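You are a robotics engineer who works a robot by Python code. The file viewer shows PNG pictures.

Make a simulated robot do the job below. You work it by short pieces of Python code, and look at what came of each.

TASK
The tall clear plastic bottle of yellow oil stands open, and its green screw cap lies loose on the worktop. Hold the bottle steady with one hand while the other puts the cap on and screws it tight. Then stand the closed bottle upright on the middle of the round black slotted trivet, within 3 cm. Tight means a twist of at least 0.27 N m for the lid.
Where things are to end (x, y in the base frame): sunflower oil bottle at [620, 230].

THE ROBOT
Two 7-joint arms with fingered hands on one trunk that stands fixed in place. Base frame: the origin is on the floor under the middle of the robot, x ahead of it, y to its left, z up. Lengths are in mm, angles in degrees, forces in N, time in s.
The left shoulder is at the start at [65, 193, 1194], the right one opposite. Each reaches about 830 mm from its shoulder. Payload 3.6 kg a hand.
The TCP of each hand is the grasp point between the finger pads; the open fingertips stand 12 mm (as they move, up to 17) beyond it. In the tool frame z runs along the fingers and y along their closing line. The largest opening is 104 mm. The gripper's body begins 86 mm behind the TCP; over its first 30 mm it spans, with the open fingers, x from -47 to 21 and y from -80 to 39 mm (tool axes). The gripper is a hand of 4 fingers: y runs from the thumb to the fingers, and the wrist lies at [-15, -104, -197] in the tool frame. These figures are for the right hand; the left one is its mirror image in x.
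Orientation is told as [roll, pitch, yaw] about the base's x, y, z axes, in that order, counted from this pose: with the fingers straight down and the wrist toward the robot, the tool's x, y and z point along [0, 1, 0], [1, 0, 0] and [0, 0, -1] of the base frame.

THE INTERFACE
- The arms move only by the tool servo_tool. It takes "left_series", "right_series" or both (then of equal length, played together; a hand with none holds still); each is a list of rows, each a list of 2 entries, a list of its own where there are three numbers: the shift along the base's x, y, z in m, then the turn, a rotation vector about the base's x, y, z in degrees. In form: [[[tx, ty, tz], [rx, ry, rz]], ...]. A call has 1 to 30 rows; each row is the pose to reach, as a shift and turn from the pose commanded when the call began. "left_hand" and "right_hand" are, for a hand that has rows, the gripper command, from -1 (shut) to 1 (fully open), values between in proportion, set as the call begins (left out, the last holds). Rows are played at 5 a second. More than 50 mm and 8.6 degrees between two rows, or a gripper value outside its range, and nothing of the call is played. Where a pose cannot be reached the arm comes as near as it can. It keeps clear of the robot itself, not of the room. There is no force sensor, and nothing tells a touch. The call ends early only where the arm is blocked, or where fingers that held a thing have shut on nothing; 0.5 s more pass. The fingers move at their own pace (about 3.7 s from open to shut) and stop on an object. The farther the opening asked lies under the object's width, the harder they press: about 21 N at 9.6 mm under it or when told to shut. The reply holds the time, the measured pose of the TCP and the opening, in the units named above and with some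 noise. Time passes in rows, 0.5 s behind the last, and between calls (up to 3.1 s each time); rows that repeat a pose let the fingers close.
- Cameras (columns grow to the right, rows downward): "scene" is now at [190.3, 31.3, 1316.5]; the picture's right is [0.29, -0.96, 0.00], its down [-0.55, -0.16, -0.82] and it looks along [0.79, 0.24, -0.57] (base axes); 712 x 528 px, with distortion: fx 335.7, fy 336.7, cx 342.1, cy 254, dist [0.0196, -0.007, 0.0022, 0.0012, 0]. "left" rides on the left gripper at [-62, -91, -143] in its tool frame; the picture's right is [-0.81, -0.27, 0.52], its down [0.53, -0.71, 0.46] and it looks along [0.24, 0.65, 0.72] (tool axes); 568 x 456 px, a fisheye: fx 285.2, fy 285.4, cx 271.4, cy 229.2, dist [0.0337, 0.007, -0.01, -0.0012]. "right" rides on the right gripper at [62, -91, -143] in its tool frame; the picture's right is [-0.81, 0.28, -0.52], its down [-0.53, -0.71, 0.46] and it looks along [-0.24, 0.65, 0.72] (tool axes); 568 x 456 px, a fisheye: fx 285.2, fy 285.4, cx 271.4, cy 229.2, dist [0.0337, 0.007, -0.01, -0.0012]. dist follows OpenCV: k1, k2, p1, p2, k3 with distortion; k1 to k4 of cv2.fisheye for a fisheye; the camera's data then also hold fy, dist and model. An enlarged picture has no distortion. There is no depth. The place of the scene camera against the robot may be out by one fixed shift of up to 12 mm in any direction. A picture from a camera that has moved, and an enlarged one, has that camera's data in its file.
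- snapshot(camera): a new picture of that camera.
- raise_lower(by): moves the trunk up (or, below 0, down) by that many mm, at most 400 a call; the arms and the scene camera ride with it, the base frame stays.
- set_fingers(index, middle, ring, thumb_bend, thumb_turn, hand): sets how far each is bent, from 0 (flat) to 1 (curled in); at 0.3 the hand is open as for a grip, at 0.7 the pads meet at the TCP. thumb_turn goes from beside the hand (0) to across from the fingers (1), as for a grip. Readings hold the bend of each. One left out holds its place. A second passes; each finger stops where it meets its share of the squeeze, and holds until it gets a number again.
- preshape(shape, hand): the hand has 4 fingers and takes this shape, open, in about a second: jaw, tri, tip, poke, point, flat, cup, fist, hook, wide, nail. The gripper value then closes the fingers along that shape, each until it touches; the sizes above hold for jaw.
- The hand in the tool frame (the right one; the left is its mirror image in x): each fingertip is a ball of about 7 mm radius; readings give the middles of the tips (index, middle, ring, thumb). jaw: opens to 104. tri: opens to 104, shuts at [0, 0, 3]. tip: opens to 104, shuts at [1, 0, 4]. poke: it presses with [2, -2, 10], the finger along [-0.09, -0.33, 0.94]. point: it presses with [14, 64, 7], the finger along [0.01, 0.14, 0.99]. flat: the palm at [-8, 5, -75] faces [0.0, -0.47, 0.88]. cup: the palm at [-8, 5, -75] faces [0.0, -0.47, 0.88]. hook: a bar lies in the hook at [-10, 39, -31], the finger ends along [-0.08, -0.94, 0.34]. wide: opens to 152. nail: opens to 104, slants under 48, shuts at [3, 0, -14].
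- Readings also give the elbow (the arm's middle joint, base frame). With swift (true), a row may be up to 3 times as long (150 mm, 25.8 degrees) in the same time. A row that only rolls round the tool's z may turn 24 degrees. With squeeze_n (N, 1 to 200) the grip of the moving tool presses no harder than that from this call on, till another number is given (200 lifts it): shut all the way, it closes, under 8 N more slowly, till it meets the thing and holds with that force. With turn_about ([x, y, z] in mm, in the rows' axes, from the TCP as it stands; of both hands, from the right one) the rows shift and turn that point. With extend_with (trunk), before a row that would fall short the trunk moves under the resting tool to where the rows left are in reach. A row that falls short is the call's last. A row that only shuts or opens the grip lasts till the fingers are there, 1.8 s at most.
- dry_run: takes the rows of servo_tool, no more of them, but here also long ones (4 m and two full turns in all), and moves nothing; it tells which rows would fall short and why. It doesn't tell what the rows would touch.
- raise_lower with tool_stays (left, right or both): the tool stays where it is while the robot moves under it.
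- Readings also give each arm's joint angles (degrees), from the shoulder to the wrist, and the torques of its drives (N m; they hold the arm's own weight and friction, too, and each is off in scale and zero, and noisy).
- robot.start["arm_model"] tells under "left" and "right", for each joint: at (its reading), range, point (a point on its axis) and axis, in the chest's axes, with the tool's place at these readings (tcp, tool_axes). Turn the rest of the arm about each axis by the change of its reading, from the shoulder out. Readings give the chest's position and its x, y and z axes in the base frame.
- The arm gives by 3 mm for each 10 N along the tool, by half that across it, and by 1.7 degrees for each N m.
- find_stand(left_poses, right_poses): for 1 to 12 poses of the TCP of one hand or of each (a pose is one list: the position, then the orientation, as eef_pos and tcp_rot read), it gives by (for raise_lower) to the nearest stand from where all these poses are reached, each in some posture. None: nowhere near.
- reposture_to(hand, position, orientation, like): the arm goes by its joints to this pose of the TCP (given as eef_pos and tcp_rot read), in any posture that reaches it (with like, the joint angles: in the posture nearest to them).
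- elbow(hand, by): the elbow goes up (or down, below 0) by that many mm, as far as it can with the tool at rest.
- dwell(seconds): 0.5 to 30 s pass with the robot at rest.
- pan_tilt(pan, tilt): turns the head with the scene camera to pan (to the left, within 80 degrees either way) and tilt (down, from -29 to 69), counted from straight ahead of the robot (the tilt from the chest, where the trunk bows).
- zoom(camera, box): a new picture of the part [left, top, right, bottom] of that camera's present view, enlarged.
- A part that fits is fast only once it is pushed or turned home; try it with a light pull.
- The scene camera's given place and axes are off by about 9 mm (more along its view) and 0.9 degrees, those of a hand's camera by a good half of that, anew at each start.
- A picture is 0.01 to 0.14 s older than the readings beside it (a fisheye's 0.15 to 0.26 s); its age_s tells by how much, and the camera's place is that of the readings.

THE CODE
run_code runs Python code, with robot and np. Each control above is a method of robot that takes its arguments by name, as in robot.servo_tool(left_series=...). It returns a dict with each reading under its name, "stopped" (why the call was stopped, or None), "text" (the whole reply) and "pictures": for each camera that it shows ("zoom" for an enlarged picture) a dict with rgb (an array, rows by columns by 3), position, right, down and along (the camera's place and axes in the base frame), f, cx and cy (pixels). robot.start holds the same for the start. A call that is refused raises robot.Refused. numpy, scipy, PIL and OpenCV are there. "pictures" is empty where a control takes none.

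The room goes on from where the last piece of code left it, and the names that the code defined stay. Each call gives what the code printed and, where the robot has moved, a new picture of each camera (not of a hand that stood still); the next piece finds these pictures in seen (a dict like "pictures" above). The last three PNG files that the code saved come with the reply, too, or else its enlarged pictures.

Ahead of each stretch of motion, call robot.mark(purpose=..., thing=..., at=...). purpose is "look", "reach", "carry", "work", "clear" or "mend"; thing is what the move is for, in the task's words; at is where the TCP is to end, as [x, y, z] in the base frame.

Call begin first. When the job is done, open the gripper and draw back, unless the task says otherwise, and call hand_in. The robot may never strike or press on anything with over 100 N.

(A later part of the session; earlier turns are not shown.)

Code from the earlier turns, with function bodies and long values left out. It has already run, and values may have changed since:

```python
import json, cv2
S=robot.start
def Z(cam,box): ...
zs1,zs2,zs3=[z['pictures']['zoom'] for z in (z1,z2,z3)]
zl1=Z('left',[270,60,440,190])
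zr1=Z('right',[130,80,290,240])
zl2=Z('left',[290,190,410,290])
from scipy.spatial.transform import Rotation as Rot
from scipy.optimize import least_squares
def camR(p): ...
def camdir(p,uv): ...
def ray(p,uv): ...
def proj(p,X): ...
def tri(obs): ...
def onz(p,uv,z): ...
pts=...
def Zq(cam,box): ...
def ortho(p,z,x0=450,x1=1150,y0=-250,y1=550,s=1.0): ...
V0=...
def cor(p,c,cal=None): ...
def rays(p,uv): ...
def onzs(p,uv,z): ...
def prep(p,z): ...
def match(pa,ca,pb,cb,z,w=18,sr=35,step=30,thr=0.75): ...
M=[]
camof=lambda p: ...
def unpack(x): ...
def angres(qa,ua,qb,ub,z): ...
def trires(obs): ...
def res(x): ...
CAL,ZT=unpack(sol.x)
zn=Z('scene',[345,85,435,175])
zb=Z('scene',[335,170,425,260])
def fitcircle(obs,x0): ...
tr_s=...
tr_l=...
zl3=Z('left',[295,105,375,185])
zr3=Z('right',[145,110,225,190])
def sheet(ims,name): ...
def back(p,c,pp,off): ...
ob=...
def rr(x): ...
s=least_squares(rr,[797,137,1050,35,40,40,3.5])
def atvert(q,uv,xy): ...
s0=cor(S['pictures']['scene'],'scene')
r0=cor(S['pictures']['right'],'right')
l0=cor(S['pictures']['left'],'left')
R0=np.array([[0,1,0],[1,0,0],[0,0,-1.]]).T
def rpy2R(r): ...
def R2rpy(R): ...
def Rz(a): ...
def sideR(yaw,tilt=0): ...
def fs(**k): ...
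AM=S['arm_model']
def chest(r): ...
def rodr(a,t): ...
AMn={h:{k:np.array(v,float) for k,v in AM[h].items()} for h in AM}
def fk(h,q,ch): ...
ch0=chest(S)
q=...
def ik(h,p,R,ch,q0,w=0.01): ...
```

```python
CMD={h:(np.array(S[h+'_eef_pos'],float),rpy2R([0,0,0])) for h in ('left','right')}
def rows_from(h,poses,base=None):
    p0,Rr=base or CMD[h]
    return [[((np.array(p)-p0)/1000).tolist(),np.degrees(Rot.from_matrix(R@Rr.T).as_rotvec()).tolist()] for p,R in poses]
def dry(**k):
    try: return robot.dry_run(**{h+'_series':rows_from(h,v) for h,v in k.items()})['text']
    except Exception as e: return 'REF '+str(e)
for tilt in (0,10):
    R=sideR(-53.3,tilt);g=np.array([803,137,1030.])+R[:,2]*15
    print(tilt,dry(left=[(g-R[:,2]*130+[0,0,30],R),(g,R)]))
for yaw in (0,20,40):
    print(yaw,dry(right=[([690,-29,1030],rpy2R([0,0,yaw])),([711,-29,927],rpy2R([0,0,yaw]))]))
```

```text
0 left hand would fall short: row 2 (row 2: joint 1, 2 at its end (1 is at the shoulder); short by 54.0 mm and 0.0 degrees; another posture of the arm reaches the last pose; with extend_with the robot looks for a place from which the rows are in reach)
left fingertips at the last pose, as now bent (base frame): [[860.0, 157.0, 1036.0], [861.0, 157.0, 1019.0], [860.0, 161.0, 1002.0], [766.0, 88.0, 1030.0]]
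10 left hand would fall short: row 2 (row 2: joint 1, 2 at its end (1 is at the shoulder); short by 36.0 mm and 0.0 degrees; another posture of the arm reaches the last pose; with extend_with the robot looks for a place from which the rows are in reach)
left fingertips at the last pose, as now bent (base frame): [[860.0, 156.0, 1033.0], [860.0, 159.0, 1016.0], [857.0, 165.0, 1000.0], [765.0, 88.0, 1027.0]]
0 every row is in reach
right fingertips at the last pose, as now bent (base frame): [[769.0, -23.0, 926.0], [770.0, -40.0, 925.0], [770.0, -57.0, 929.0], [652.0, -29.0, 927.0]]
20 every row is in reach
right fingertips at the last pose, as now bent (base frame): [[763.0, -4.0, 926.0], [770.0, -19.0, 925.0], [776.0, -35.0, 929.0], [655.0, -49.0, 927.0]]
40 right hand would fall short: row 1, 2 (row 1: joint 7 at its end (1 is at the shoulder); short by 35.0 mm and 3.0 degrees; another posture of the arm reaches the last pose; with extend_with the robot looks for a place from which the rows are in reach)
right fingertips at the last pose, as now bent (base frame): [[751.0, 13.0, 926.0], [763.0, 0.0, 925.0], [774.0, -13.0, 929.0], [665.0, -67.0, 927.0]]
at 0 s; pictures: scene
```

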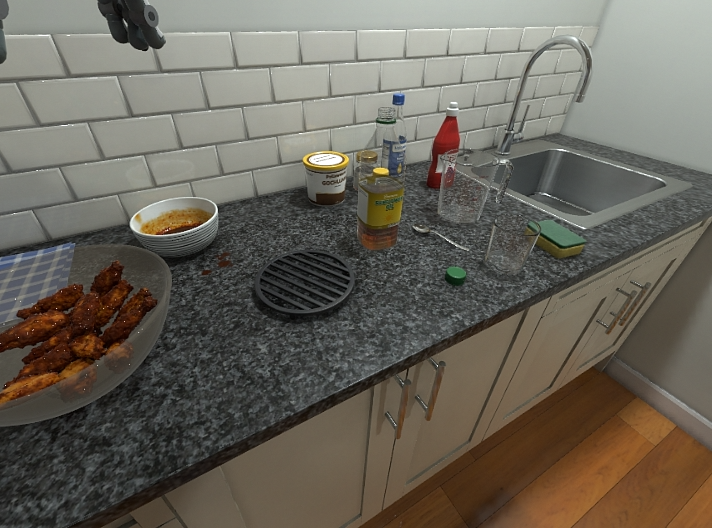

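```python
import time
def ikfast(h,p,R,ch,q0,it=40,elb=None):
    rg=AMn[h]['range'];q=np.array(q0,float)
    for _ in range(it):
        pp,RR,P,A=fk(h,q,ch)
        e=np.r_[p-pp,Rot.from_matrix(R@RR.T).as_rotvec()*300]
        if np.linalg.norm(e)<0.05: break
        J=np.r_[np.cross(A,pp-P).T,A.T*300]
        dq=np.degrees(J.T@np.linalg.solve(J@J.T+100*np.eye(6),e))
        dq*=min(1,25/abs(dq).max())
        q=np.clip(q+dq,rg[:,0]+2,rg[:,1]-2)
    return q,np.linalg.norm(e)
rng=np.random.default_rng(0)
def allik(h,p,R,ch,n=60):
    rg=AMn[h]['range'];o=[]
    for _ in range(n):
        q,e=ikfast(h,np.array(p,float),R,ch,rng.uniform(rg[:,0],rg[:,1]))
        if e<0.5 and all(abs(q-x).max()>22 for x in o): o.append(q)
    o.sort(key=lambda q:(np.sign(q[5]),fk(h,q,ch)[2][3][2]))
    for q in o: print('  ',q.round(),fk(h,q,ch)[2][3].round())
    return o
R=sideR(-53.3,0);print('L grasp');a=allik('left',np.array([803,137,1030.])+R[:,2]*15,R,ch0)
print('L pre');a=allik('left',np.array([803,137,1060.])-R[:,2]*110,R,ch0)
R=sideR(-53.3,0);print('L work');a=allik('left',np.array([570,75,1030.])+R[:,2]*15,R,ch0)
print('R cap');a=allik('right',[711,-29,927],rpy2R([0,0,30]),ch0)
for yaw in (95,25,-50):
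    print('R work',yaw);a=allik('right',[570,75,1182],rpy2R([0,0,yaw]),ch0)
```

```text
L grasp
   [ 79. -10.  33.  46.  55. -32.   5.] [ 328.  157. 1028.]
   [ 80.  17. -38.  46. 123.  -3.   7.] [ 325.  267. 1036.]
   [ 82.  18. -43.  46. 162.  -2. -28.] [ 327.  273. 1041.]
   [  82.   19.  -46.   46. -162.   -2.  -61.] [ 328.  276. 1044.]
   [  83.   20.  -49.   46. -136.   -3.  -85.] [ 329.  279. 1048.]
   [ 85. -16.  55.  46.  43. -39.  -6.] [ 337.  132. 1051.]
   [ 96. -19.  84.  46.  27. -46. -20.] [ 351.  117. 1091.]
   [  96.   25.  -86.   46.  -79.  -16. -110.] [ 343.  298. 1096.]
   [ 107.   23. -114.   46.  -64.  -26. -101.] [ 356.  292. 1134.]
   [  77.   -5.   21.   46. -118.   28. -170.] [ 325.  174. 1019.]
   [  77.   11.  -21.   46.  -90.   10. -157.] [ 322.  243. 1021.]
   [ 81.  18. -41.  46. -38.   3. 170.] [ 326.  270. 1039.]
   [ 82.  19. -46.  46.  20.   2. 117.] [ 328.  276. 1044.]
   [ 90.  24. -70.  46.  91.  11.  67.] [ 337.  294. 1075.]
L pre
   [ 64.   2.  22.  76.  54. -44.  32.] [278. 216. 965.]
   [ 61.  23.  -6.  76.  64. -25.  52.] [255. 310. 974.]
   [ 73. -12.  46.  76.  41. -58.  16.] [306. 150. 998.]
   [ 70.  41. -39.  76.  44.  -6. 100.] [ 253.  384. 1032.]
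   [ 73.  43. -45.  76.  19.  -4. 129.] [ 255.  392. 1043.]
   [ 76.  45. -50.  76. -18.  -4. 170.] [ 257.  398. 1055.]
   [  77.   46.  -54.   76.  -36.   -5. -170.] [ 258.  402. 1062.]
   [ 104.   50.  -99.   76.  -65.  -22. -116.] [ 280.  415. 1143.]
   [ -64.  132.   60.   76.  -62.  -30. -107.] [ 294.  406. 1180.]
   [-51. 142.  33.  76. -55. -42. -94.] [ 318.  375. 1228.]
   [128.  -6. 145.  76. -16. -72. -48.] [ 375.  177. 1238.]
   [  65.   34.  -25.   76. -116.   13. -111.] [ 251.  358. 1004.]
   [  76.  -14.   51.   76. -142.   60. -167.] [ 313.  139. 1010.]
   [  73.   43.  -45.   76. -162.    4.  -50.] [ 255.  392. 1044.]
   [ 76.  45. -51.  76. 161.   4.  -9.] [ 257.  398. 1055.]
   [ 79.  47. -57.  76. 137.   6.  18.] [ 259.  404. 1067.]
   [-63. 133.  58.  76. 118.  31.  74.] [ 296.  405. 1184.]
   [ 128.   39. -145.   76.  124.   41.   84.] [ 316.  378. 1225.]
L work
   [ 31. -21.   8. 118.  32. -43.  43.] [120.  85. 905.]
   [ 58.  44. -56. 118. -31. -43. 170.] [208. 393. 999.]
   [  81.   50.  -84.  118.  -36.  -53. -170.] [ 250.  413. 1069.]
   [ 113.   45. -123.  118.  -34.  -66. -148.] [ 303.  395. 1164.]
   [ -56.  142.   43.  118.  -32.  -73. -137.] [ 324.  369. 1207.]
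   [ 129.   32. -145.  118.  -30.  -76. -131.] [ 336.  346. 1231.]
   [  31.   -0.   -6.  118. -162.   34. -105.] [120. 189. 885.]
   [  31.  -21.    8.  118. -148.   43. -138.] [120.  85. 905.]
   [ 61.  45. -59. 118. 148.  44.  -7.] [ 214.  397. 1009.]
   [ 109.   46. -118.  118.  145.   64.   29.] [ 296.  401. 1152.]
   [-55. 143.  41. 118. 148.  73.  44.] [ 327.  365. 1212.]
R cap
   [ 88.  -3. -19.  46.  25. -70. -14.] [ 353. -167. 1072.]
   [ 89. -21.  27.  46. -14. -72. -34.] [ 342.  -94. 1083.]
   [ 93.   5. -42.  46.  44. -64.  -5.] [ 361. -200. 1090.]
   [100.  10. -66.  46.  63. -56.   2.] [ 368. -222. 1120.]
   [110.  12. -92.  46.  85. -46.   5.] [ 374. -229. 1159.]
   [ 118.   10. -115.   46.  107.  -37.    4.] [ 377. -221. 1193.]
   [ 124.    6. -133.   46.  129.  -31.   -3.] [ 377. -205. 1218.]
   [  87.   -6.  -11.   46. -162.   71.  163.] [ 350. -154. 1069.]
R work 95
   [ 115.  -15.   -6.   40.   47. -112.  -54.] [ 366. -108. 1220.]
   [ 119.   -6.  -33.   40.   75. -104.  -49.] [ 372. -142. 1233.]
   [126.   0. -62.  40. 105. -93. -49.] [ 370. -169. 1262.]
   [ 142.    2. -109.   40.  152.  -79.  -60.] [ 351. -174. 1321.]
   [120.  -4. -41.  40. -97. 101. 132.] [ 372. -151. 1239.]
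   [127.   1. -65.  40. -72.  92. 131.] [ 369. -171. 1266.]
   [ 150.   -4. -139.   40.    4.   77.  109.] [ 334. -151. 1350.]
R work 25
   [ 103.  -11.  -26.   79.   25. -112.   18.] [ 367. -118. 1151.]
   [119.   7. -58.  78.  60. -95.  38.] [ 377. -205. 1226.]
   [137.  13. -86.  78.  84. -75.  44.] [ 354. -233. 1309.]
   [ 109.   -2.  -39.   78. -139.  106. -152.] [ 377. -161. 1177.]
   [ 127.   11.  -71.   78. -109.   86. -138.] [ 369. -223. 1263.]
   [ 144.   13.  -97.   78.  -88.   68. -136.] [ 340. -232. 1339.]
R work -50
   [ 141.  -14.  -92.   46.   76. -111.  101.] [ 335.  -90. 1316.]
   [ 155.  -18. -124.   46.  111.  -96.  100.] [ 301.  -72. 1362.]
   [ 146.  -15. -105.   46.  -89.  105.  -78.] [ 323.  -86. 1337.]
at 0 s; pictures: none, as the robot has not moved
```

```python
print('bowl',fitcircle([(s0,[(171,280),(160,257),(110,244),(165,315),(140,352),(90,388)]),(l0,[(348,400),(275,318),(320,337),(340,445)])],[400,500,1000,150]))
print('edge',onzs(s0,[(711,213),(550,291),(400,363),(250,441),(100,513)],ZT), onzs(l0,[(463,150),(455,250),(430,360)],ZT))
RL=sideR(-53.3,10);BOT=np.array([803.,137.])
pL=np.array([670,270,1100.]);pR=np.array([685,-42,1050.]);RR_=rpy2R([0,0,25])
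qL,e=ikfast('left',pL,RL,ch0,[104,55,-102,95,125,30,50]);print(qL,e,fk('left',qL,ch0)[2][3])
qR,e=ikfast('right',pR,RR_,ch0,[118,14,-92,55,85,-55,15]);print(qR,e,fk('right',qR,ch0)[2][3])
for h,q1 in (('left',qL),('right',qR)):
    q0=np.array(S[h+'_joint angles'])
    for t in np.linspace(0,1,11):
        p,R,P,A=fk(h,q0+(q1-q0)*t,ch0);print(h,p.round(),R[:,2].round(1),P[3].round(),P[5].round())
zbowl=Z('scene',[0,220,240,440])
```

```text
bowl (array([367.68, 508.19, 993.72, 170.14]), np.float64(4.82364175926611))
edge [[1178.49 -637.25  912.64]
 [ 732.63 -194.68  912.64]
 [ 499.03   39.98  912.64]
 [ 341.69  190.98  912.64]
 [ 238.47  298.9   912.64]] [[ 646.84 -100.01  912.64]
 [ 471.23   66.96  912.64]
 [ 325.01  208.78  912.64]]
[ 122.67   67.22 -112.35   96.03  147.61   14.59   29.9 ] 0.011780295530342868 [ 210.94  470.21 1199.84]
[122.92  20.37 -92.43  63.01  83.38 -57.94  20.98] 0.001678102647222688 [ 365.76 -273.41 1229.43]
left [ 391.  275. 1301.] [ 0. -0. -1.] [  76.  447. 1377.] [ 286.  289. 1498.]
left [ 409.  299. 1290.] [ 0.1 -0.2 -1. ] [  57.  466. 1347.] [ 292.  354. 1473.]
left [ 431.  319. 1278.] [ 0.1 -0.5 -0.9] [  47.  482. 1313.] [ 299.  410. 1435.]
left [ 457.  334. 1264.] [ 0.2 -0.6 -0.7] [  47.  494. 1278.] [ 311.  451. 1387.]
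left [ 486.  342. 1247.] [ 0.3 -0.8 -0.6] [  56.  502. 1245.] [ 330.  475. 1335.]
left [ 520.  341. 1226.] [ 0.3 -0.8 -0.4] [  73.  505. 1217.] [ 354.  481. 1282.]
left [ 555.  331. 1203.] [ 0.4 -0.9 -0.3] [  97.  505. 1196.] [ 382.  470. 1234.]
left [ 589.  314. 1177.] [ 0.4 -0.9 -0.2] [ 126.  500. 1182.] [ 410.  447. 1193.]
left [ 621.  294. 1150.] [ 0.5 -0.9 -0.1] [ 156.  493. 1179.] [ 435.  418. 1161.]
left [ 648.  277. 1123.] [ 0.5 -0.8 -0.1] [ 185.  482. 1185.] [ 455.  389. 1136.]
left [ 670.  270. 1100.] [ 0.6 -0.8 -0.2] [ 211.  470. 1200.] [ 469.  365. 1119.]
right [ 352.  -53. 1394.] [-0. -0. -1.] [ 243. -305. 1426.] [ 248.  -67. 1591.]
right [ 337.   27. 1379.] [-0.3  0.4 -0.9] [ 262. -302. 1412.] [ 296.  -67. 1578.]
right [ 321.   94. 1405.] [-0.5  0.7 -0.5] [ 279. -298. 1396.] [ 343.  -67. 1559.]
right [ 335.  136. 1461.] [-0.6  0.8  0. ] [ 296. -295. 1379.] [ 387.  -68. 1534.]
right [ 394.  150. 1519.] [-0.3  0.8  0.5] [ 311. -292. 1361.] [ 430.  -70. 1504.]
right [ 495.  136. 1545.] [0.2 0.7 0.7] [ 324. -289. 1341.] [ 468.  -73. 1470.]
right [ 610.  101. 1515.] [0.7 0.4 0.6] [ 336. -286. 1321.] [ 503.  -77. 1431.]
right [ 707.   55. 1427.] [1.  0.2 0.1] [ 346. -283. 1299.] [ 534.  -81. 1389.]
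right [ 756.   12. 1299.] [ 0.9  0.  -0.4] [ 355. -279. 1276.] [ 560.  -87. 1344.]
right [ 746.  -22. 1163.] [ 0.5 -0.1 -0.8] [ 361. -276. 1253.] [ 581.  -93. 1297.]
right [ 685.  -42. 1050.] [-0.  0. -1.] [ 366. -273. 1229.] [ 597. -100. 1247.]
scene [0, 220, 240, 440] {'position': array([ 190.3,   31.3, 1316.5]), 'right': array([ 0.29, -0.96,  0.  ]), 'down': array([-0.55, -0.16, -0.82]), 'along': array([ 0.79,  0.24, -0.57]), 'f': 810.1, 'cx': 886.2, 'cy': 82.7, 'age_s': 0.041} (526, 712, 3)
at 0 s; pictures: 075_zoom.png
```

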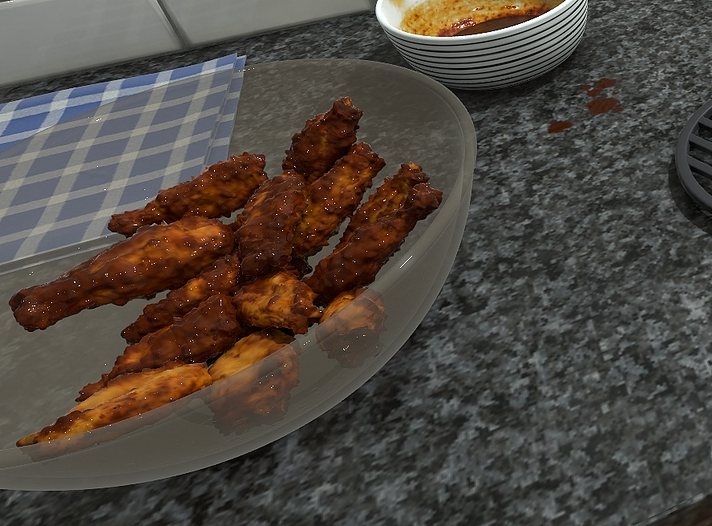

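```python
def show(r,hs=('left','right')):
    print('t',r['t'],'stopped',r['stopped'],'chest',r['chest position'])
    for h in hs:
        print(h,r[h+'_eef_pos'],r[h+'_tcp_rot'],'w',r[h+'_gripper_width'],'bend',r[h+'_bend'],'elbow',r[h+'_elbow'])
        print('   q',r[h+'_joint angles'],'tau',r[h+'_joint torques'])
        print('   tips',np.array(r[h+'_fingertips']).tolist())
pL=np.array([660,275,1100.]);pR=np.array([635,-65,1115.])
qL,e=ikfast('left',pL,RL,ch0,[100,58,-92,98,140,12,40]);print(qL,e,fk('left',qL,ch0)[2][3])
qR,e=ikfast('right',pR,RR_,ch0,[120,20,-88,70,83,-62,21]);print(qR,e,fk('right',qR,ch0)[2][3])
robot.mark(purpose='reach',thing='sunflower oil bottle',at=[814,123,1032])
robot.preshape(shape='wide',hand='left')
r=robot.reposture_to(hand='left',position=pL.tolist(),orientation=R2rpy(RL).tolist(),like=qL.tolist())
CMD['left']=(pL,RL);show(r,['left'])
robot.mark(purpose='reach',thing='green screw cap',at=[711,-29,928])
robot.preshape(shape='tri',hand='right')
try:
    r=robot.reposture_to(hand='right',position=pR.tolist(),orientation=[0,0,25],like=qR.tolist())
    CMD['right']=(pR,RR_)
except robot.Refused as ex: print('refused',ex)
show(r)
```

```text
[ 120.68   69.6  -109.57   98.    149.97   14.01   26.01] 0.030300249445594025 [ 199.79  475.86 1195.15]
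[127.78  29.68 -86.78  78.84  82.31 -67.41  27.02] 0.002903549779296004 [ 344.29 -321.37 1254.03]
t 5.1 stopped None chest [47.0, 0.2, 1202.9]
left [660.0, 275.4, 1098.8] [-79.9, 0.1, 36.6] w 151.6 bend [0.14, 0.16, 0.13, 0.0, 1.0] elbow [198.4, 476.0, 1187.9]
   q [116.9, 69.9, -104.9, 97.5, 152.5, 12.8, 22.3] tau [11.7, -0.55, 11.32, -0.33, -0.25, 0.55, -0.04]
   tips [[-5.7, 82.3, -14.1], [11.0, 83.3, -13.2], [28.1, 83.0, -17.3], [-0.3, -83.1, -15.6]]
t 10.9 stopped None chest [47.0, 0.3, 1202.5]
left [659.7, 275.4, 1099.1] [-80.0, 0.1, 36.4] w 151.6 bend [0.14, 0.16, 0.13, 0.0, 1.0] elbow [196.9, 473.0, 1194.6]
   q [119.5, 69.7, -108.1, 97.5, 149.9, 13.2, 25.7] tau [12.21, -0.96, 10.77, -0.37, -0.15, 0.64, -0.06]
   tips [[-5.7, 82.3, -14.1], [11.0, 83.3, -13.2], [28.1, 83.0, -17.3], [-0.3, -83.1, -15.6]]
right [635.0, -65.6, 1114.7] [0.3, 0.1, 24.9] w 102.0 bend [0.31, 0.3, 0.95, 0.3, 0.97] elbow [347.5, -319.5, 1241.9]
   q [125.3, 29.4, -82.9, 78.6, 80.1, -69.6, 26.7] tau [25.3, -0.52, 4.28, -0.55, -0.27, 0.92, 0.07]
   tips [[8.9, 57.3, 3.0], [-9.8, 58.9, 3.7], [-25.4, -6.1, -55.9], [0.3, -59.7, 1.8]]
at 11 s; pictures: scene, right, left
```

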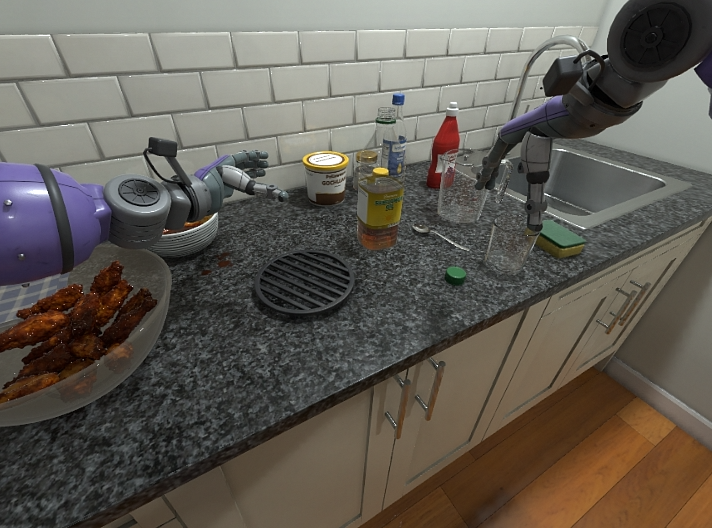

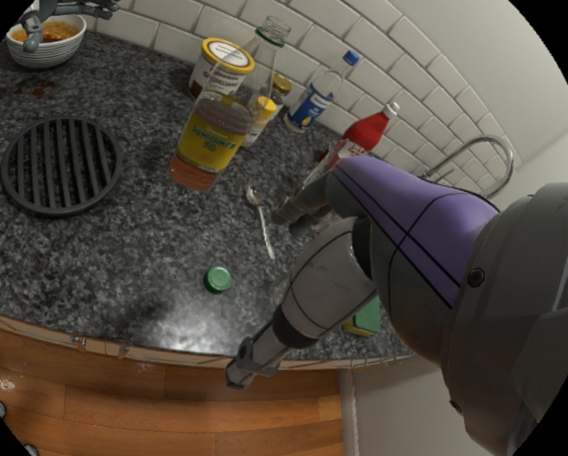

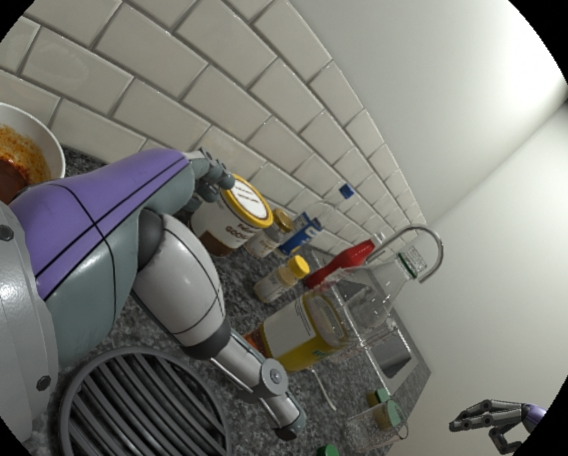

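```python
r1=r
V1={'right':[Zq('right',b) for b in ([130,190,290,330],[20,190,190,330],[30,50,190,170])]}
zc=Zq('right',[180,240,260,320]);zrn=Zq('right',[235,0,315,80]);zln=Zq('left',[365,225,445,305])
zlb=Zq('left',[240,260,380,390]);zrb=Zq('right',[160,70,280,195])
for pa in V1['right']:
    for cb in V0:
        for pb in V0[cb][:2]:
            m=match(pa,'right',pb,cb,ZT,sr=15,step=22)
            if m: M.append(m);print(cb,len(m[2]),end='; ')
sheet([zc['rgb'],zrn['rgb'],zln['rgb']],'a.png');sheet([zlb['rgb'],zrb['rgb']],'b.png')
zsl=Zq('scene',[190,130,310,220]);zsr=Zq('scene',[455,150,575,240])
def marks(p,c,X,col=(255,0,0),rad=None):
    q=cor(p,c);im=p['rgb'].copy()
    for x,uv in zip(np.atleast_2d(X),proj(q,X)):
        cv2.circle(im,tuple(int(round(a*16)) for a in uv),int(16*(3 if rad is None else rad*q['f']/((x-q['position'])@q['along']))),col,1,cv2.LINE_AA,4)
    return im
def pose(r,h): return np.array(r[h+'_eef_pos'],float),rpy2R(r[h+'_tcp_rot'])
def tips(r,h):
    p,R=pose(r,h);return p+np.array(r[h+'_fingertips'])@R.T
sheet([marks(zsl,'scene',tips(r,'left'),rad=7),marks(zsr,'scene',tips(r,'right'),rad=7)],'c.png')
```

```text
scene 63; left 11; left 37; right 75; scene 62; left 13; left 50; right 23; right 61; scene 126; scene 36; left 124; left 8; right 151; right 30;
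at 11 s; pictures: a.png, b.png, c.png
```

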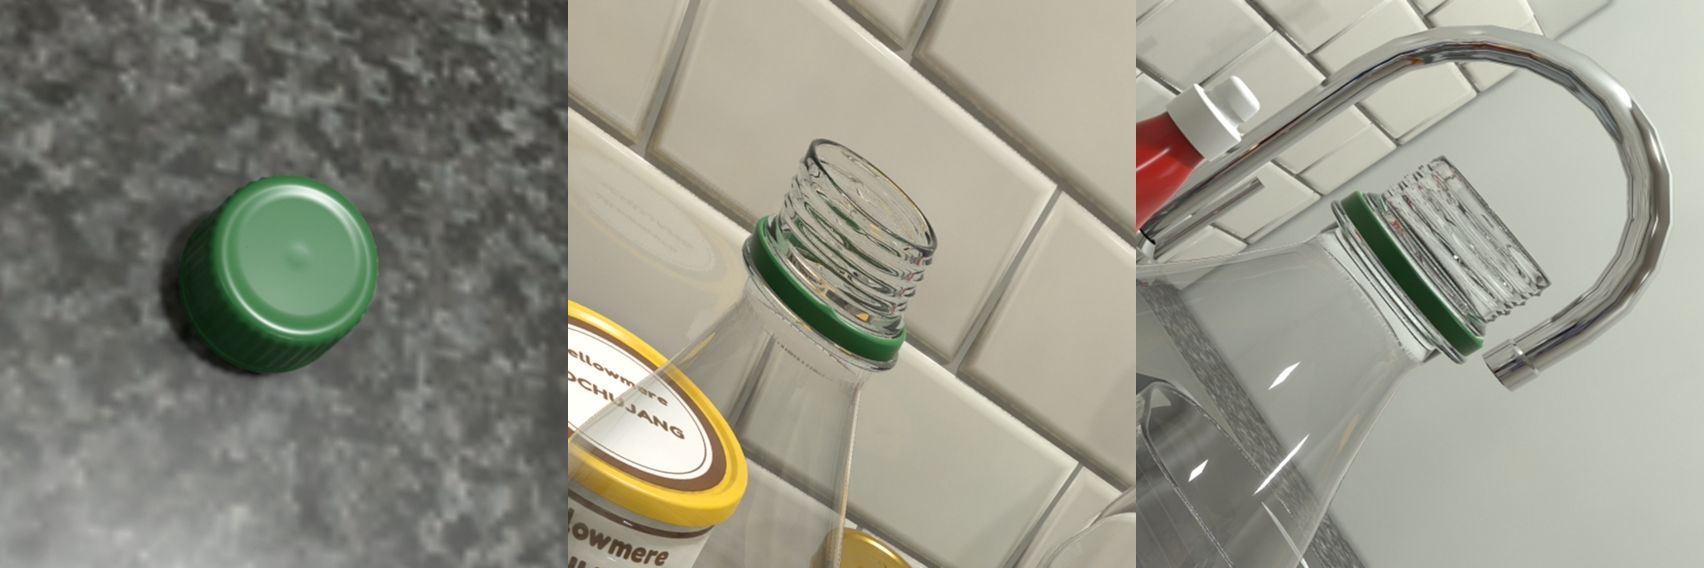

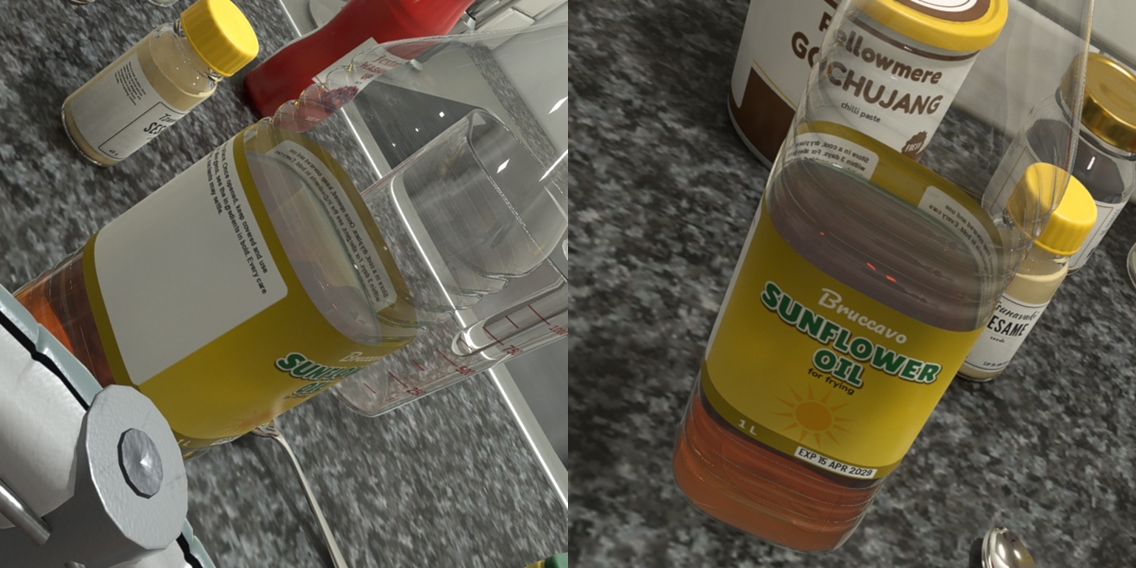

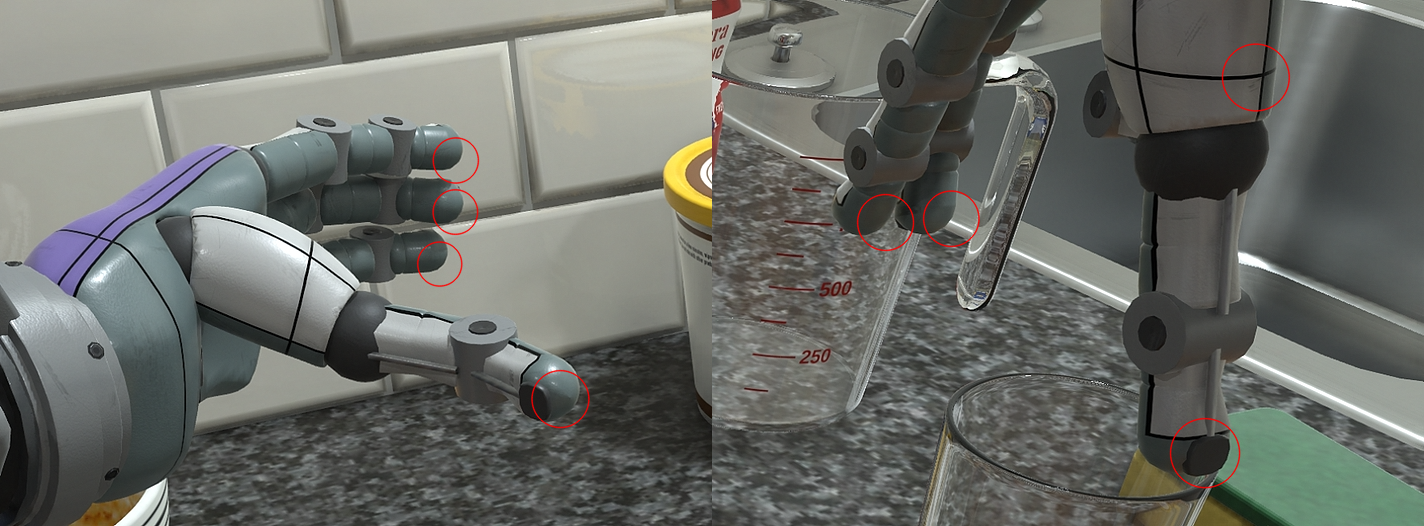

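```python
# generic bundle: stations = distinct hand camera poses with their own small noise
PT={k:[(p,camof(p),uv) for p,uv in pts[k]] for k in ('cap','redtop','yellowcap')}
PT['cap'].append((zc,'right',(298,256)))
PT['mouth']=[(zn,'scene',(337,142.5)),(zl1,'left',(85,188)),(zr1,'right',(298.5,109)),(zrn,'right',(872-568,196)),(zln,'left',(1496-1136,221))]
KN=[(zsl,'scene',uv,X) for uv,X in zip([(441,147),(442,201),(427,250),(553,387)],tips(r1,'left'))]
KN+=[(zsr,'scene',uv,X) for uv,X in zip([(861-712,209),(925-712,208),(1180-712,443)],tips(r1,'right')[[0,1,3]])]
def skey(p,c): return (c,)+tuple(np.round(p['position']/6).astype(int))
ST={}
def stid(p,c):
    for k,(cc,pp,aa) in ST.items():
        if cc==c and np.linalg.norm(pp-p['position'])<2.5 and np.linalg.norm(aa-p['along'])<0.02: return k
    ST[len(ST)]=(c,p['position'],p['along']);return len(ST)-1
def bundle():
    global CAL,ZT,SN
    for m in M: stid(m[0],m[1]);stid(m[3],m[4])
    for o in PT.values():
        for p,c,_ in o: stid(p,c)
    for p,c,_,_ in KN: stid(p,c)
    n=len(ST);ids={}
    def C(p,c,x):
        k=ids.get(id(p))
        if k is None: k=ids[id(p)]=stid(p,c)
        cal,_=unpack(x);return cor(p,c,{c:cal[c]+x[19+6*k:25+6*k]})
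    def res(x):
        z=x[18];r=[];cache={}
        def Q(p,c):
            if id(p) not in cache: cache[id(p)]=C(p,c,x)
            return cache[id(p)]
        for pa,ca,ua,pb,cb,ub in M: r.append(angres(Q(pa,ca),ua,Q(pb,cb),ub,z)/0.0007)
        for o in PT.values(): r.append(trires([(Q(p,c),uv) for p,c,uv in o])/0.001)
        for p,c,uv,X in KN:
            o,d=ray(Q(p,c),uv);r.append(np.cross(X-o,d)/1.0)
        r.append(x[:18]/np.array([7,7,9,.55,.55,.55]+[3,3,4,.3,.3,.3]*2))
        r.append(x[19:]/np.tile([.5,.5,.5,.12,.12,.12],n))
        return np.concatenate(r)
    x0=np.r_[CAL['scene'],CAL['left'],CAL['right'],ZT,np.zeros(6*n)]
    s=least_squares(res,x0,loss='soft_l1',f_scale=2,max_nfev=15)
    CAL,ZT=unpack(s.x);SN=s.x[19:].reshape(-1,6);print(CAL,ZT);print(np.sqrt(np.diag(np.linalg.inv(s.jac.T@s.jac)))[:19]);print(SN)
    for k,o in PT.items(): print(k,*tri([(C(p,c,s.x),uv) for p,c,uv in o]))
bundle()
zrt=Zq('right',[195,330,285,410]);zrf=Zq('right',[255,175,345,255]);zlt=Zq('left',[245,375,325,455])
sheet([marks(zsl,'scene',tips(r,'left'),rad=7),marks(zsr,'scene',tips(r,'right'),rad=7)],'c.png')
sheet([marks(zrt,'right',tips(r,'right'),rad=7),marks(zrf,'right',tips(r,'right'),rad=7),marks(zlt,'left',tips(r,'left'),rad=7)],'a.png')
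```

```text
{'scene': array([-2.68,  5.23, -6.21, -0.45,  0.43, -0.09]), 'left': array([ 5.13, -0.1 ,  2.32, -0.28,  0.53,  0.26]), 'right': array([ 1.94, -0.89, -2.67,  0.12, -0.02,  0.21])} 909.8747300308726
[1.34 0.7  1.19 0.12 0.15 0.14 0.95 0.89 1.08 0.12 0.14 0.14 1.05 0.93 1.22 0.11 0.1  0.12 0.99]
[[-0.01  0.03 -0.02 -0.02  0.02 -0.  ]
 [ 0.07 -0.26  0.08  0.04  0.05 -0.  ]
 [ 0.32  1.24 -0.52 -0.07  0.04  0.07]
 [-0.26 -1.34  0.47  0.1  -0.04 -0.03]
 [ 0.04  0.26 -0.05 -0.08  0.02  0.04]]
cap [712.26 -34.97 928.38] [0.51 0.53 1.17 1.23]
redtop [1143.85   19.4  1134.43] [0.48 0.55 0.47]
yellowcap [ 943.9   158.97 1015.5 ] [0.35 0.4  0.29]
mouth [ 799.38  132.29 1182.11] [0.37 1.77 1.21 0.95 0.27]
at 11 s; pictures: c.png, a.png
```

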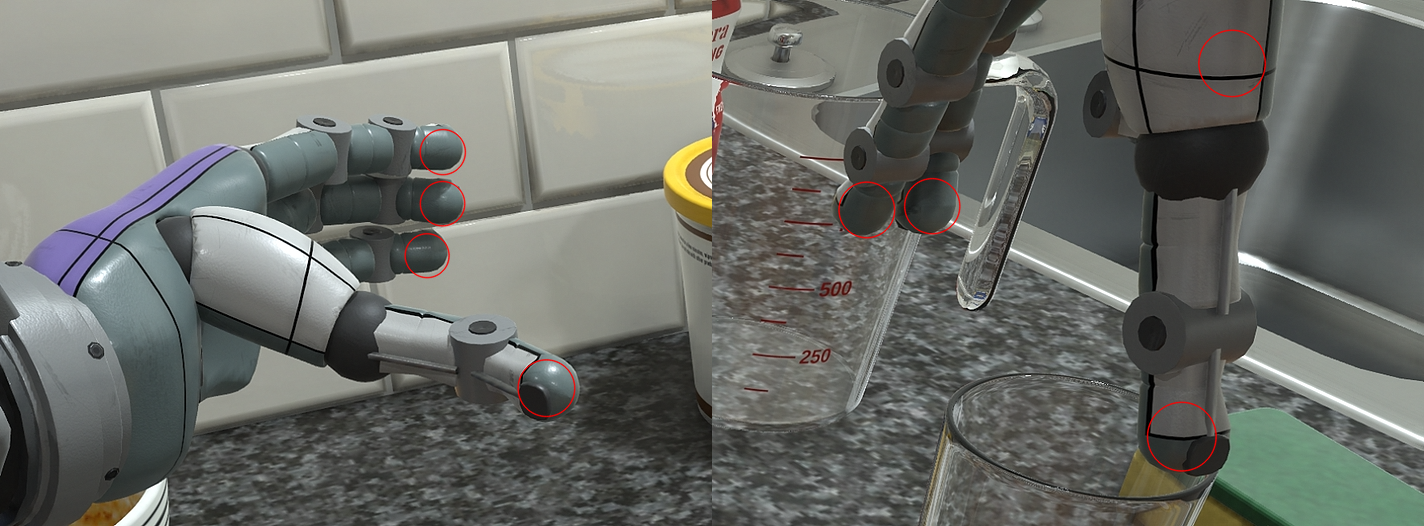

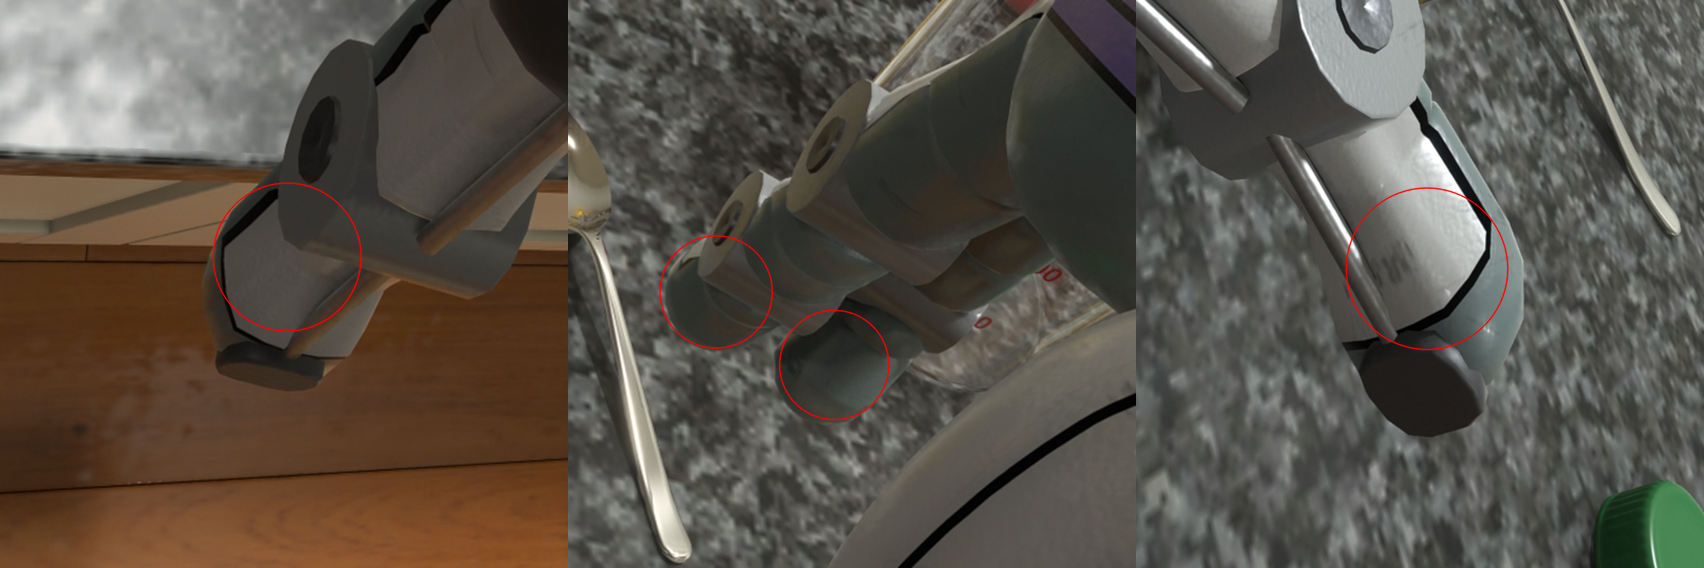

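```python
from scipy.interpolate import CubicSpline, PchipInterpolator
from scipy.spatial.transform import Slerp
raw=[(zb,'scene',ob[0][1]),(zl3,'left',ob[1][1]),(zr3,'right',ob[2][1]),
     (zlb,'left',[(243,145),(256,195),(282,253),(315,310),(365,343),(413,325),(395,255),(355,188),(305,135),(265,117)]),
     (zrb,'right',np.array([(770,210),(800,252),(865,295),(935,327),(975,328),(1008,262),(990,218),(920,163),(850,128),(805,124)])-[568,0])]
ob=[(cor(p,c),np.array(uv,float)) for p,c,uv in raw]
s=least_squares(rr,[800,133,1044,36,41,41,3.]);print(s.x,abs(s.fun).max());BS=s.x
print(fitcircle([(cor(zs3,'scene'),tr_s),(cor(zl2,'left'),tr_l)],[620,230,930,85]))
def bez(P,n,ease=True):
    from math import comb
    P=np.array(P,float);k=len(P)-1;u=np.linspace(0,1,400)
    C=sum(comb(k,i)*(u**i*(1-u)**(k-i))[:,None]*P[i] for i in range(k+1))
    L=np.r_[0,np.cumsum(np.linalg.norm(np.diff(C,axis=0),axis=1))]
    t=np.arange(1,n+1)/n;f=(0.5-0.5*np.cos(np.pi*t))*0.8+0.2*t if ease else t
    return np.array([np.interp(f*L[-1],L,C[:,i]) for i in range(3)]).T,f
def path(h,ctrl,R1,n,start=None,ease=True):
    p0,Ra=start or CMD[h];P,f=bez([p0]+list(ctrl),n,ease)
    Rs=Slerp([0,1],Rot.from_matrix([Ra,R1]))(np.clip(f,0,1)).as_matrix()
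    return list(zip(P,Rs))
def go(left=None,right=None,**k):
    a={}
    if left: a['left_series']=rows_from('left',left)
    if right: a['right_series']=rows_from('right',right)
    r=robot.servo_tool(**a,**k)
    if left: CMD['left']=left[-1]
    if right: CMD['right']=right[-1]
    if r['stopped']: print('!!!',r['text'])
    return r
RL=sideR(BS[3]-90,10);hz=RL[:,2]*[1,1,0];hz/=np.linalg.norm(hz)
GL=np.array([BS[0],BS[1],1028])+hz*17
Lp=path('left',[GL-hz*135+[0,0,20],GL-hz*80+[0,0,8],GL],RL,14)
Rp=path('right',[[708,-36,1040],[712,-35,965]],RR_,14)
print(GL,np.array([p for p,_ in Lp]));print(dry(left=Lp,right=Rp))
```

```text
[ 804.28  132.85 1043.11   37.73   41.24   41.97    2.82] 2.6109551334332526
(array([616.61, 227.82, 927.74,  89.34]), np.float64(1.8303618820789609))
[ 814.68  119.4  1028.  ] [[ 664.05  272.23 1097.09]
 [ 671.34  267.14 1091.93]
 [ 681.59  259.69 1084.83]
 [ 694.36  249.9  1076.33]
 [ 709.05  237.83 1067.11]
 [ 724.92  223.63 1057.98]
 [ 741.16  207.68 1049.72]
 [ 756.98  190.67 1042.91]
 [ 771.73  173.57 1037.74]
 [ 784.9   157.46 1034.02]
 [ 796.08  143.34 1031.44]
 [ 804.95  131.97 1029.69]
 [ 811.21  123.89 1028.58]
 [ 814.68  119.4  1028.  ]]
every row is in reach
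left fingertips at the last pose, as now bent (base frame): [[872.0, 180.0, 1036.0], [871.0, 182.0, 1019.0], [868.0, 188.0, 1003.0], [740.0, 80.0, 1031.0]]
right fingertips at the last pose, as now bent (base frame): [[761.0, -2.0, 962.0], [769.0, -18.0, 961.0], [716.0, -61.0, 1021.0], [658.0, -60.0, 963.0]]
at 11 s; pictures: scene
```

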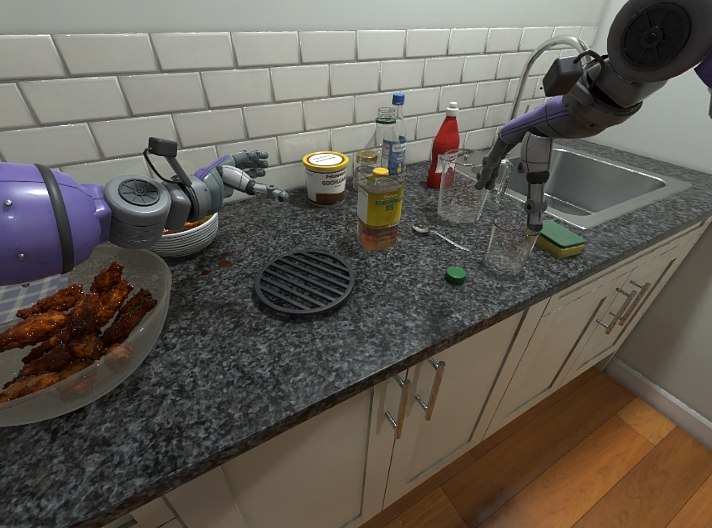

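```python
def sup(c,z,yaw,a=41.3,n=2.9):
    t=np.linspace(0,2*np.pi,73);r=a/(abs(np.cos(t))**n+abs(np.sin(t))**n)**(1/n);t=t+np.radians(yaw)
    return np.c_[c[0]+r*np.cos(t),c[1]+r*np.sin(t),np.full(73,z)]
def lines(p,c,curves,cols=None):
    q=cor(p,c);im=p['rgb'].copy()
    for i,X in enumerate(curves):
        cv2.polylines(im,[(proj(q,X)*16).astype(np.int32)],False,(255,0,0) if cols is None else cols[i],1,cv2.LINE_AA,4)
    return im
cs=[sup(BS[:2],z,BS[3]) for z in (1043,966,916)]
sheet([lines(zlb,'left',cs),lines(zrb,'right',cs),lines(zl3,'left',cs)],'a.png')
cs=[sup([799.4,132.3],1182,0,15.2,2),sup([799.4,132.3],1166,0,18,2),sup([799.4,132.3],1161,0,19,2)]
sheet([lines(zln,'left',cs),lines(zrn,'right',cs)],'b.png')
```

```text
at 11 s; pictures: a.png, b.png
```

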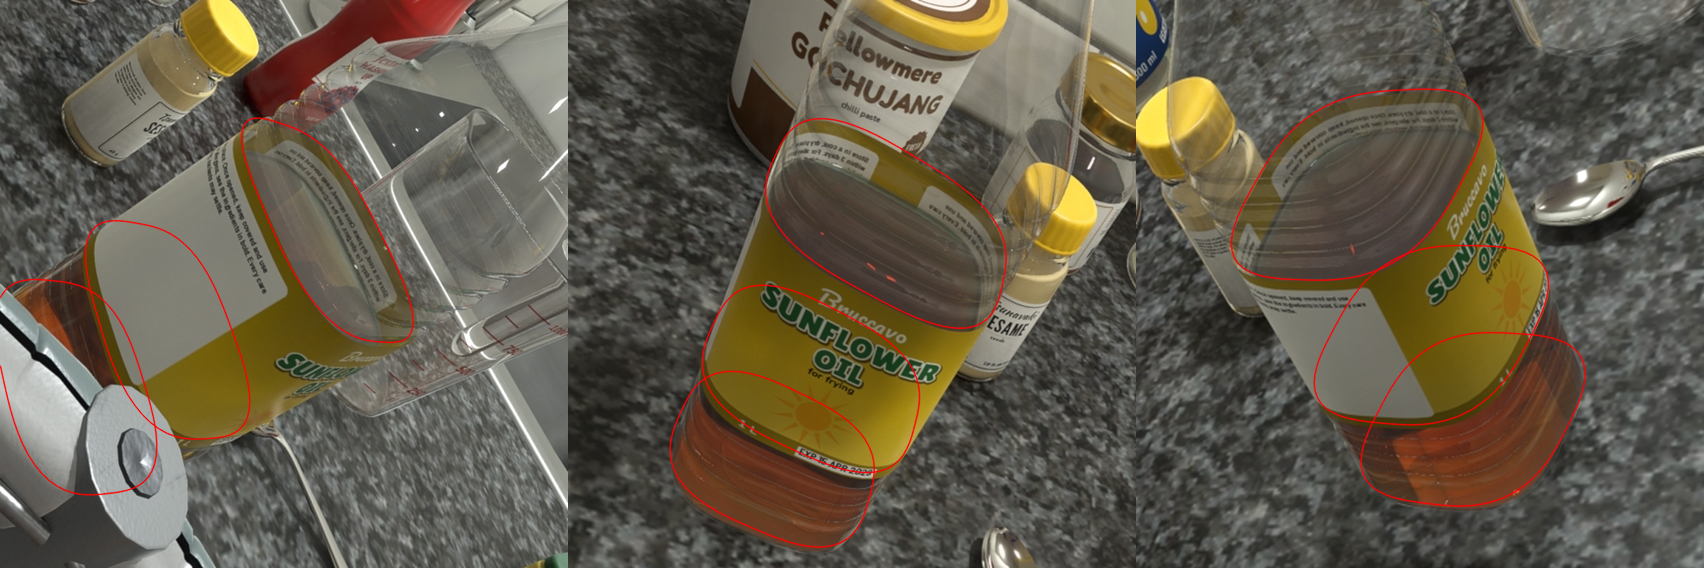

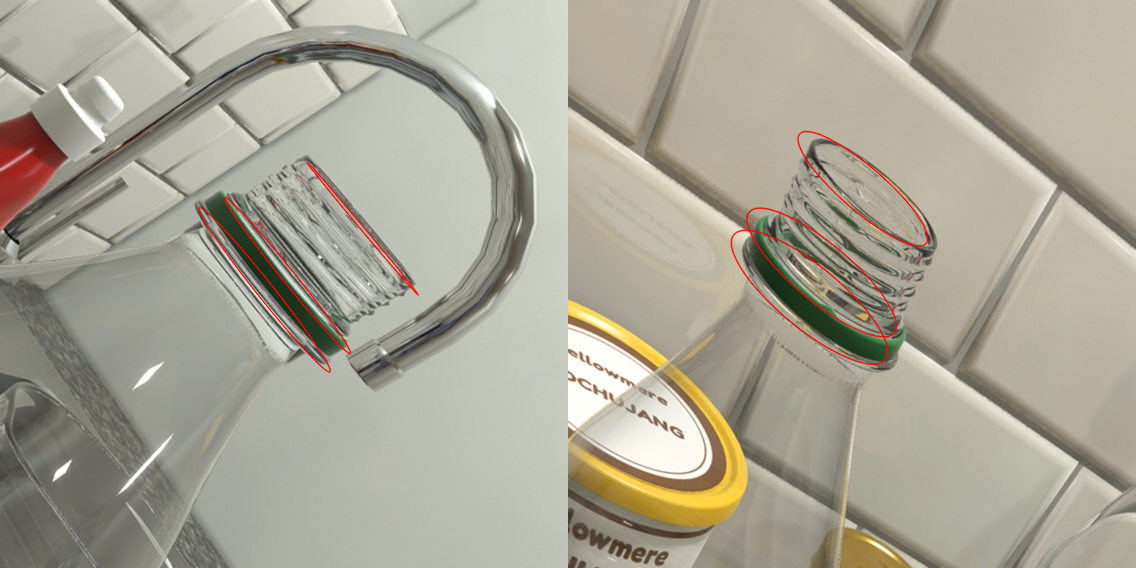

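```python
BOT=np.array([803.3,132.5])
GL=np.r_[BOT,1028]+hz*17
Lp=path('left',[GL-hz*135+[0,0,20],GL-hz*80+[0,0,8],GL],RL,14)
Rp=path('right',[[708,-36,1040],[712,-35,962]],RR_,14)
robot.mark(purpose='reach',thing='sunflower oil bottle and green screw cap',at=GL.tolist())
r=go(Lp,Rp,left_hand=0.55,right_hand=0.12);show(r);r2=r
zc2=Zq('right',[190,200,330,340]);zs=Zq('scene',[300,150,500,310]);zl=Zq('left',[120,100,420,400])
sheet([zc2['rgb'],lines(zl,'left',[sup(BOT,z,BS[3]) for z in (1043,966)])],'a.png');sheet([zs['rgb']],'b.png')
```

```text
t 14.1 stopped None chest [47.1, 0.2, 1202.1]
left [812.9, 118.6, 1027.3] [-80.1, 0.0, 37.5] w 117.3 bend [0.27, 0.26, 0.26, 0.07, 0.98] elbow [344.9, 305.5, 1126.1]
   q [103.8, 26.6, -96.9, 51.7, 141.9, 13.5, 33.4] tau [19.14, 0.66, 7.5, -0.03, -0.12, 0.87, -0.07]
   tips [[-6.3, 65.9, -0.7], [11.0, 66.4, 0.2], [27.8, 65.8, -4.1], [-0.4, -67.1, -2.0]]
right [711.9, -35.3, 962.6] [0.2, 0.0, 24.9] w 58.4 bend [0.47, 0.47, 0.95, 0.48, 1.0] elbow [375.3, -238.1, 1166.7]
   q [110.6, 13.7, -85.4, 49.6, 76.0, -52.9, 13.6] tau [28.3, -0.64, 3.61, 0.32, 0.15, 0.86, 0.01]
   tips [[8.9, 36.3, 4.1], [-9.3, 35.8, 4.4], [-25.4, -6.1, -55.9], [-1.2, -36.5, 2.8]]
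at 14 s; pictures: scene, right, left, a.png, b.png
```

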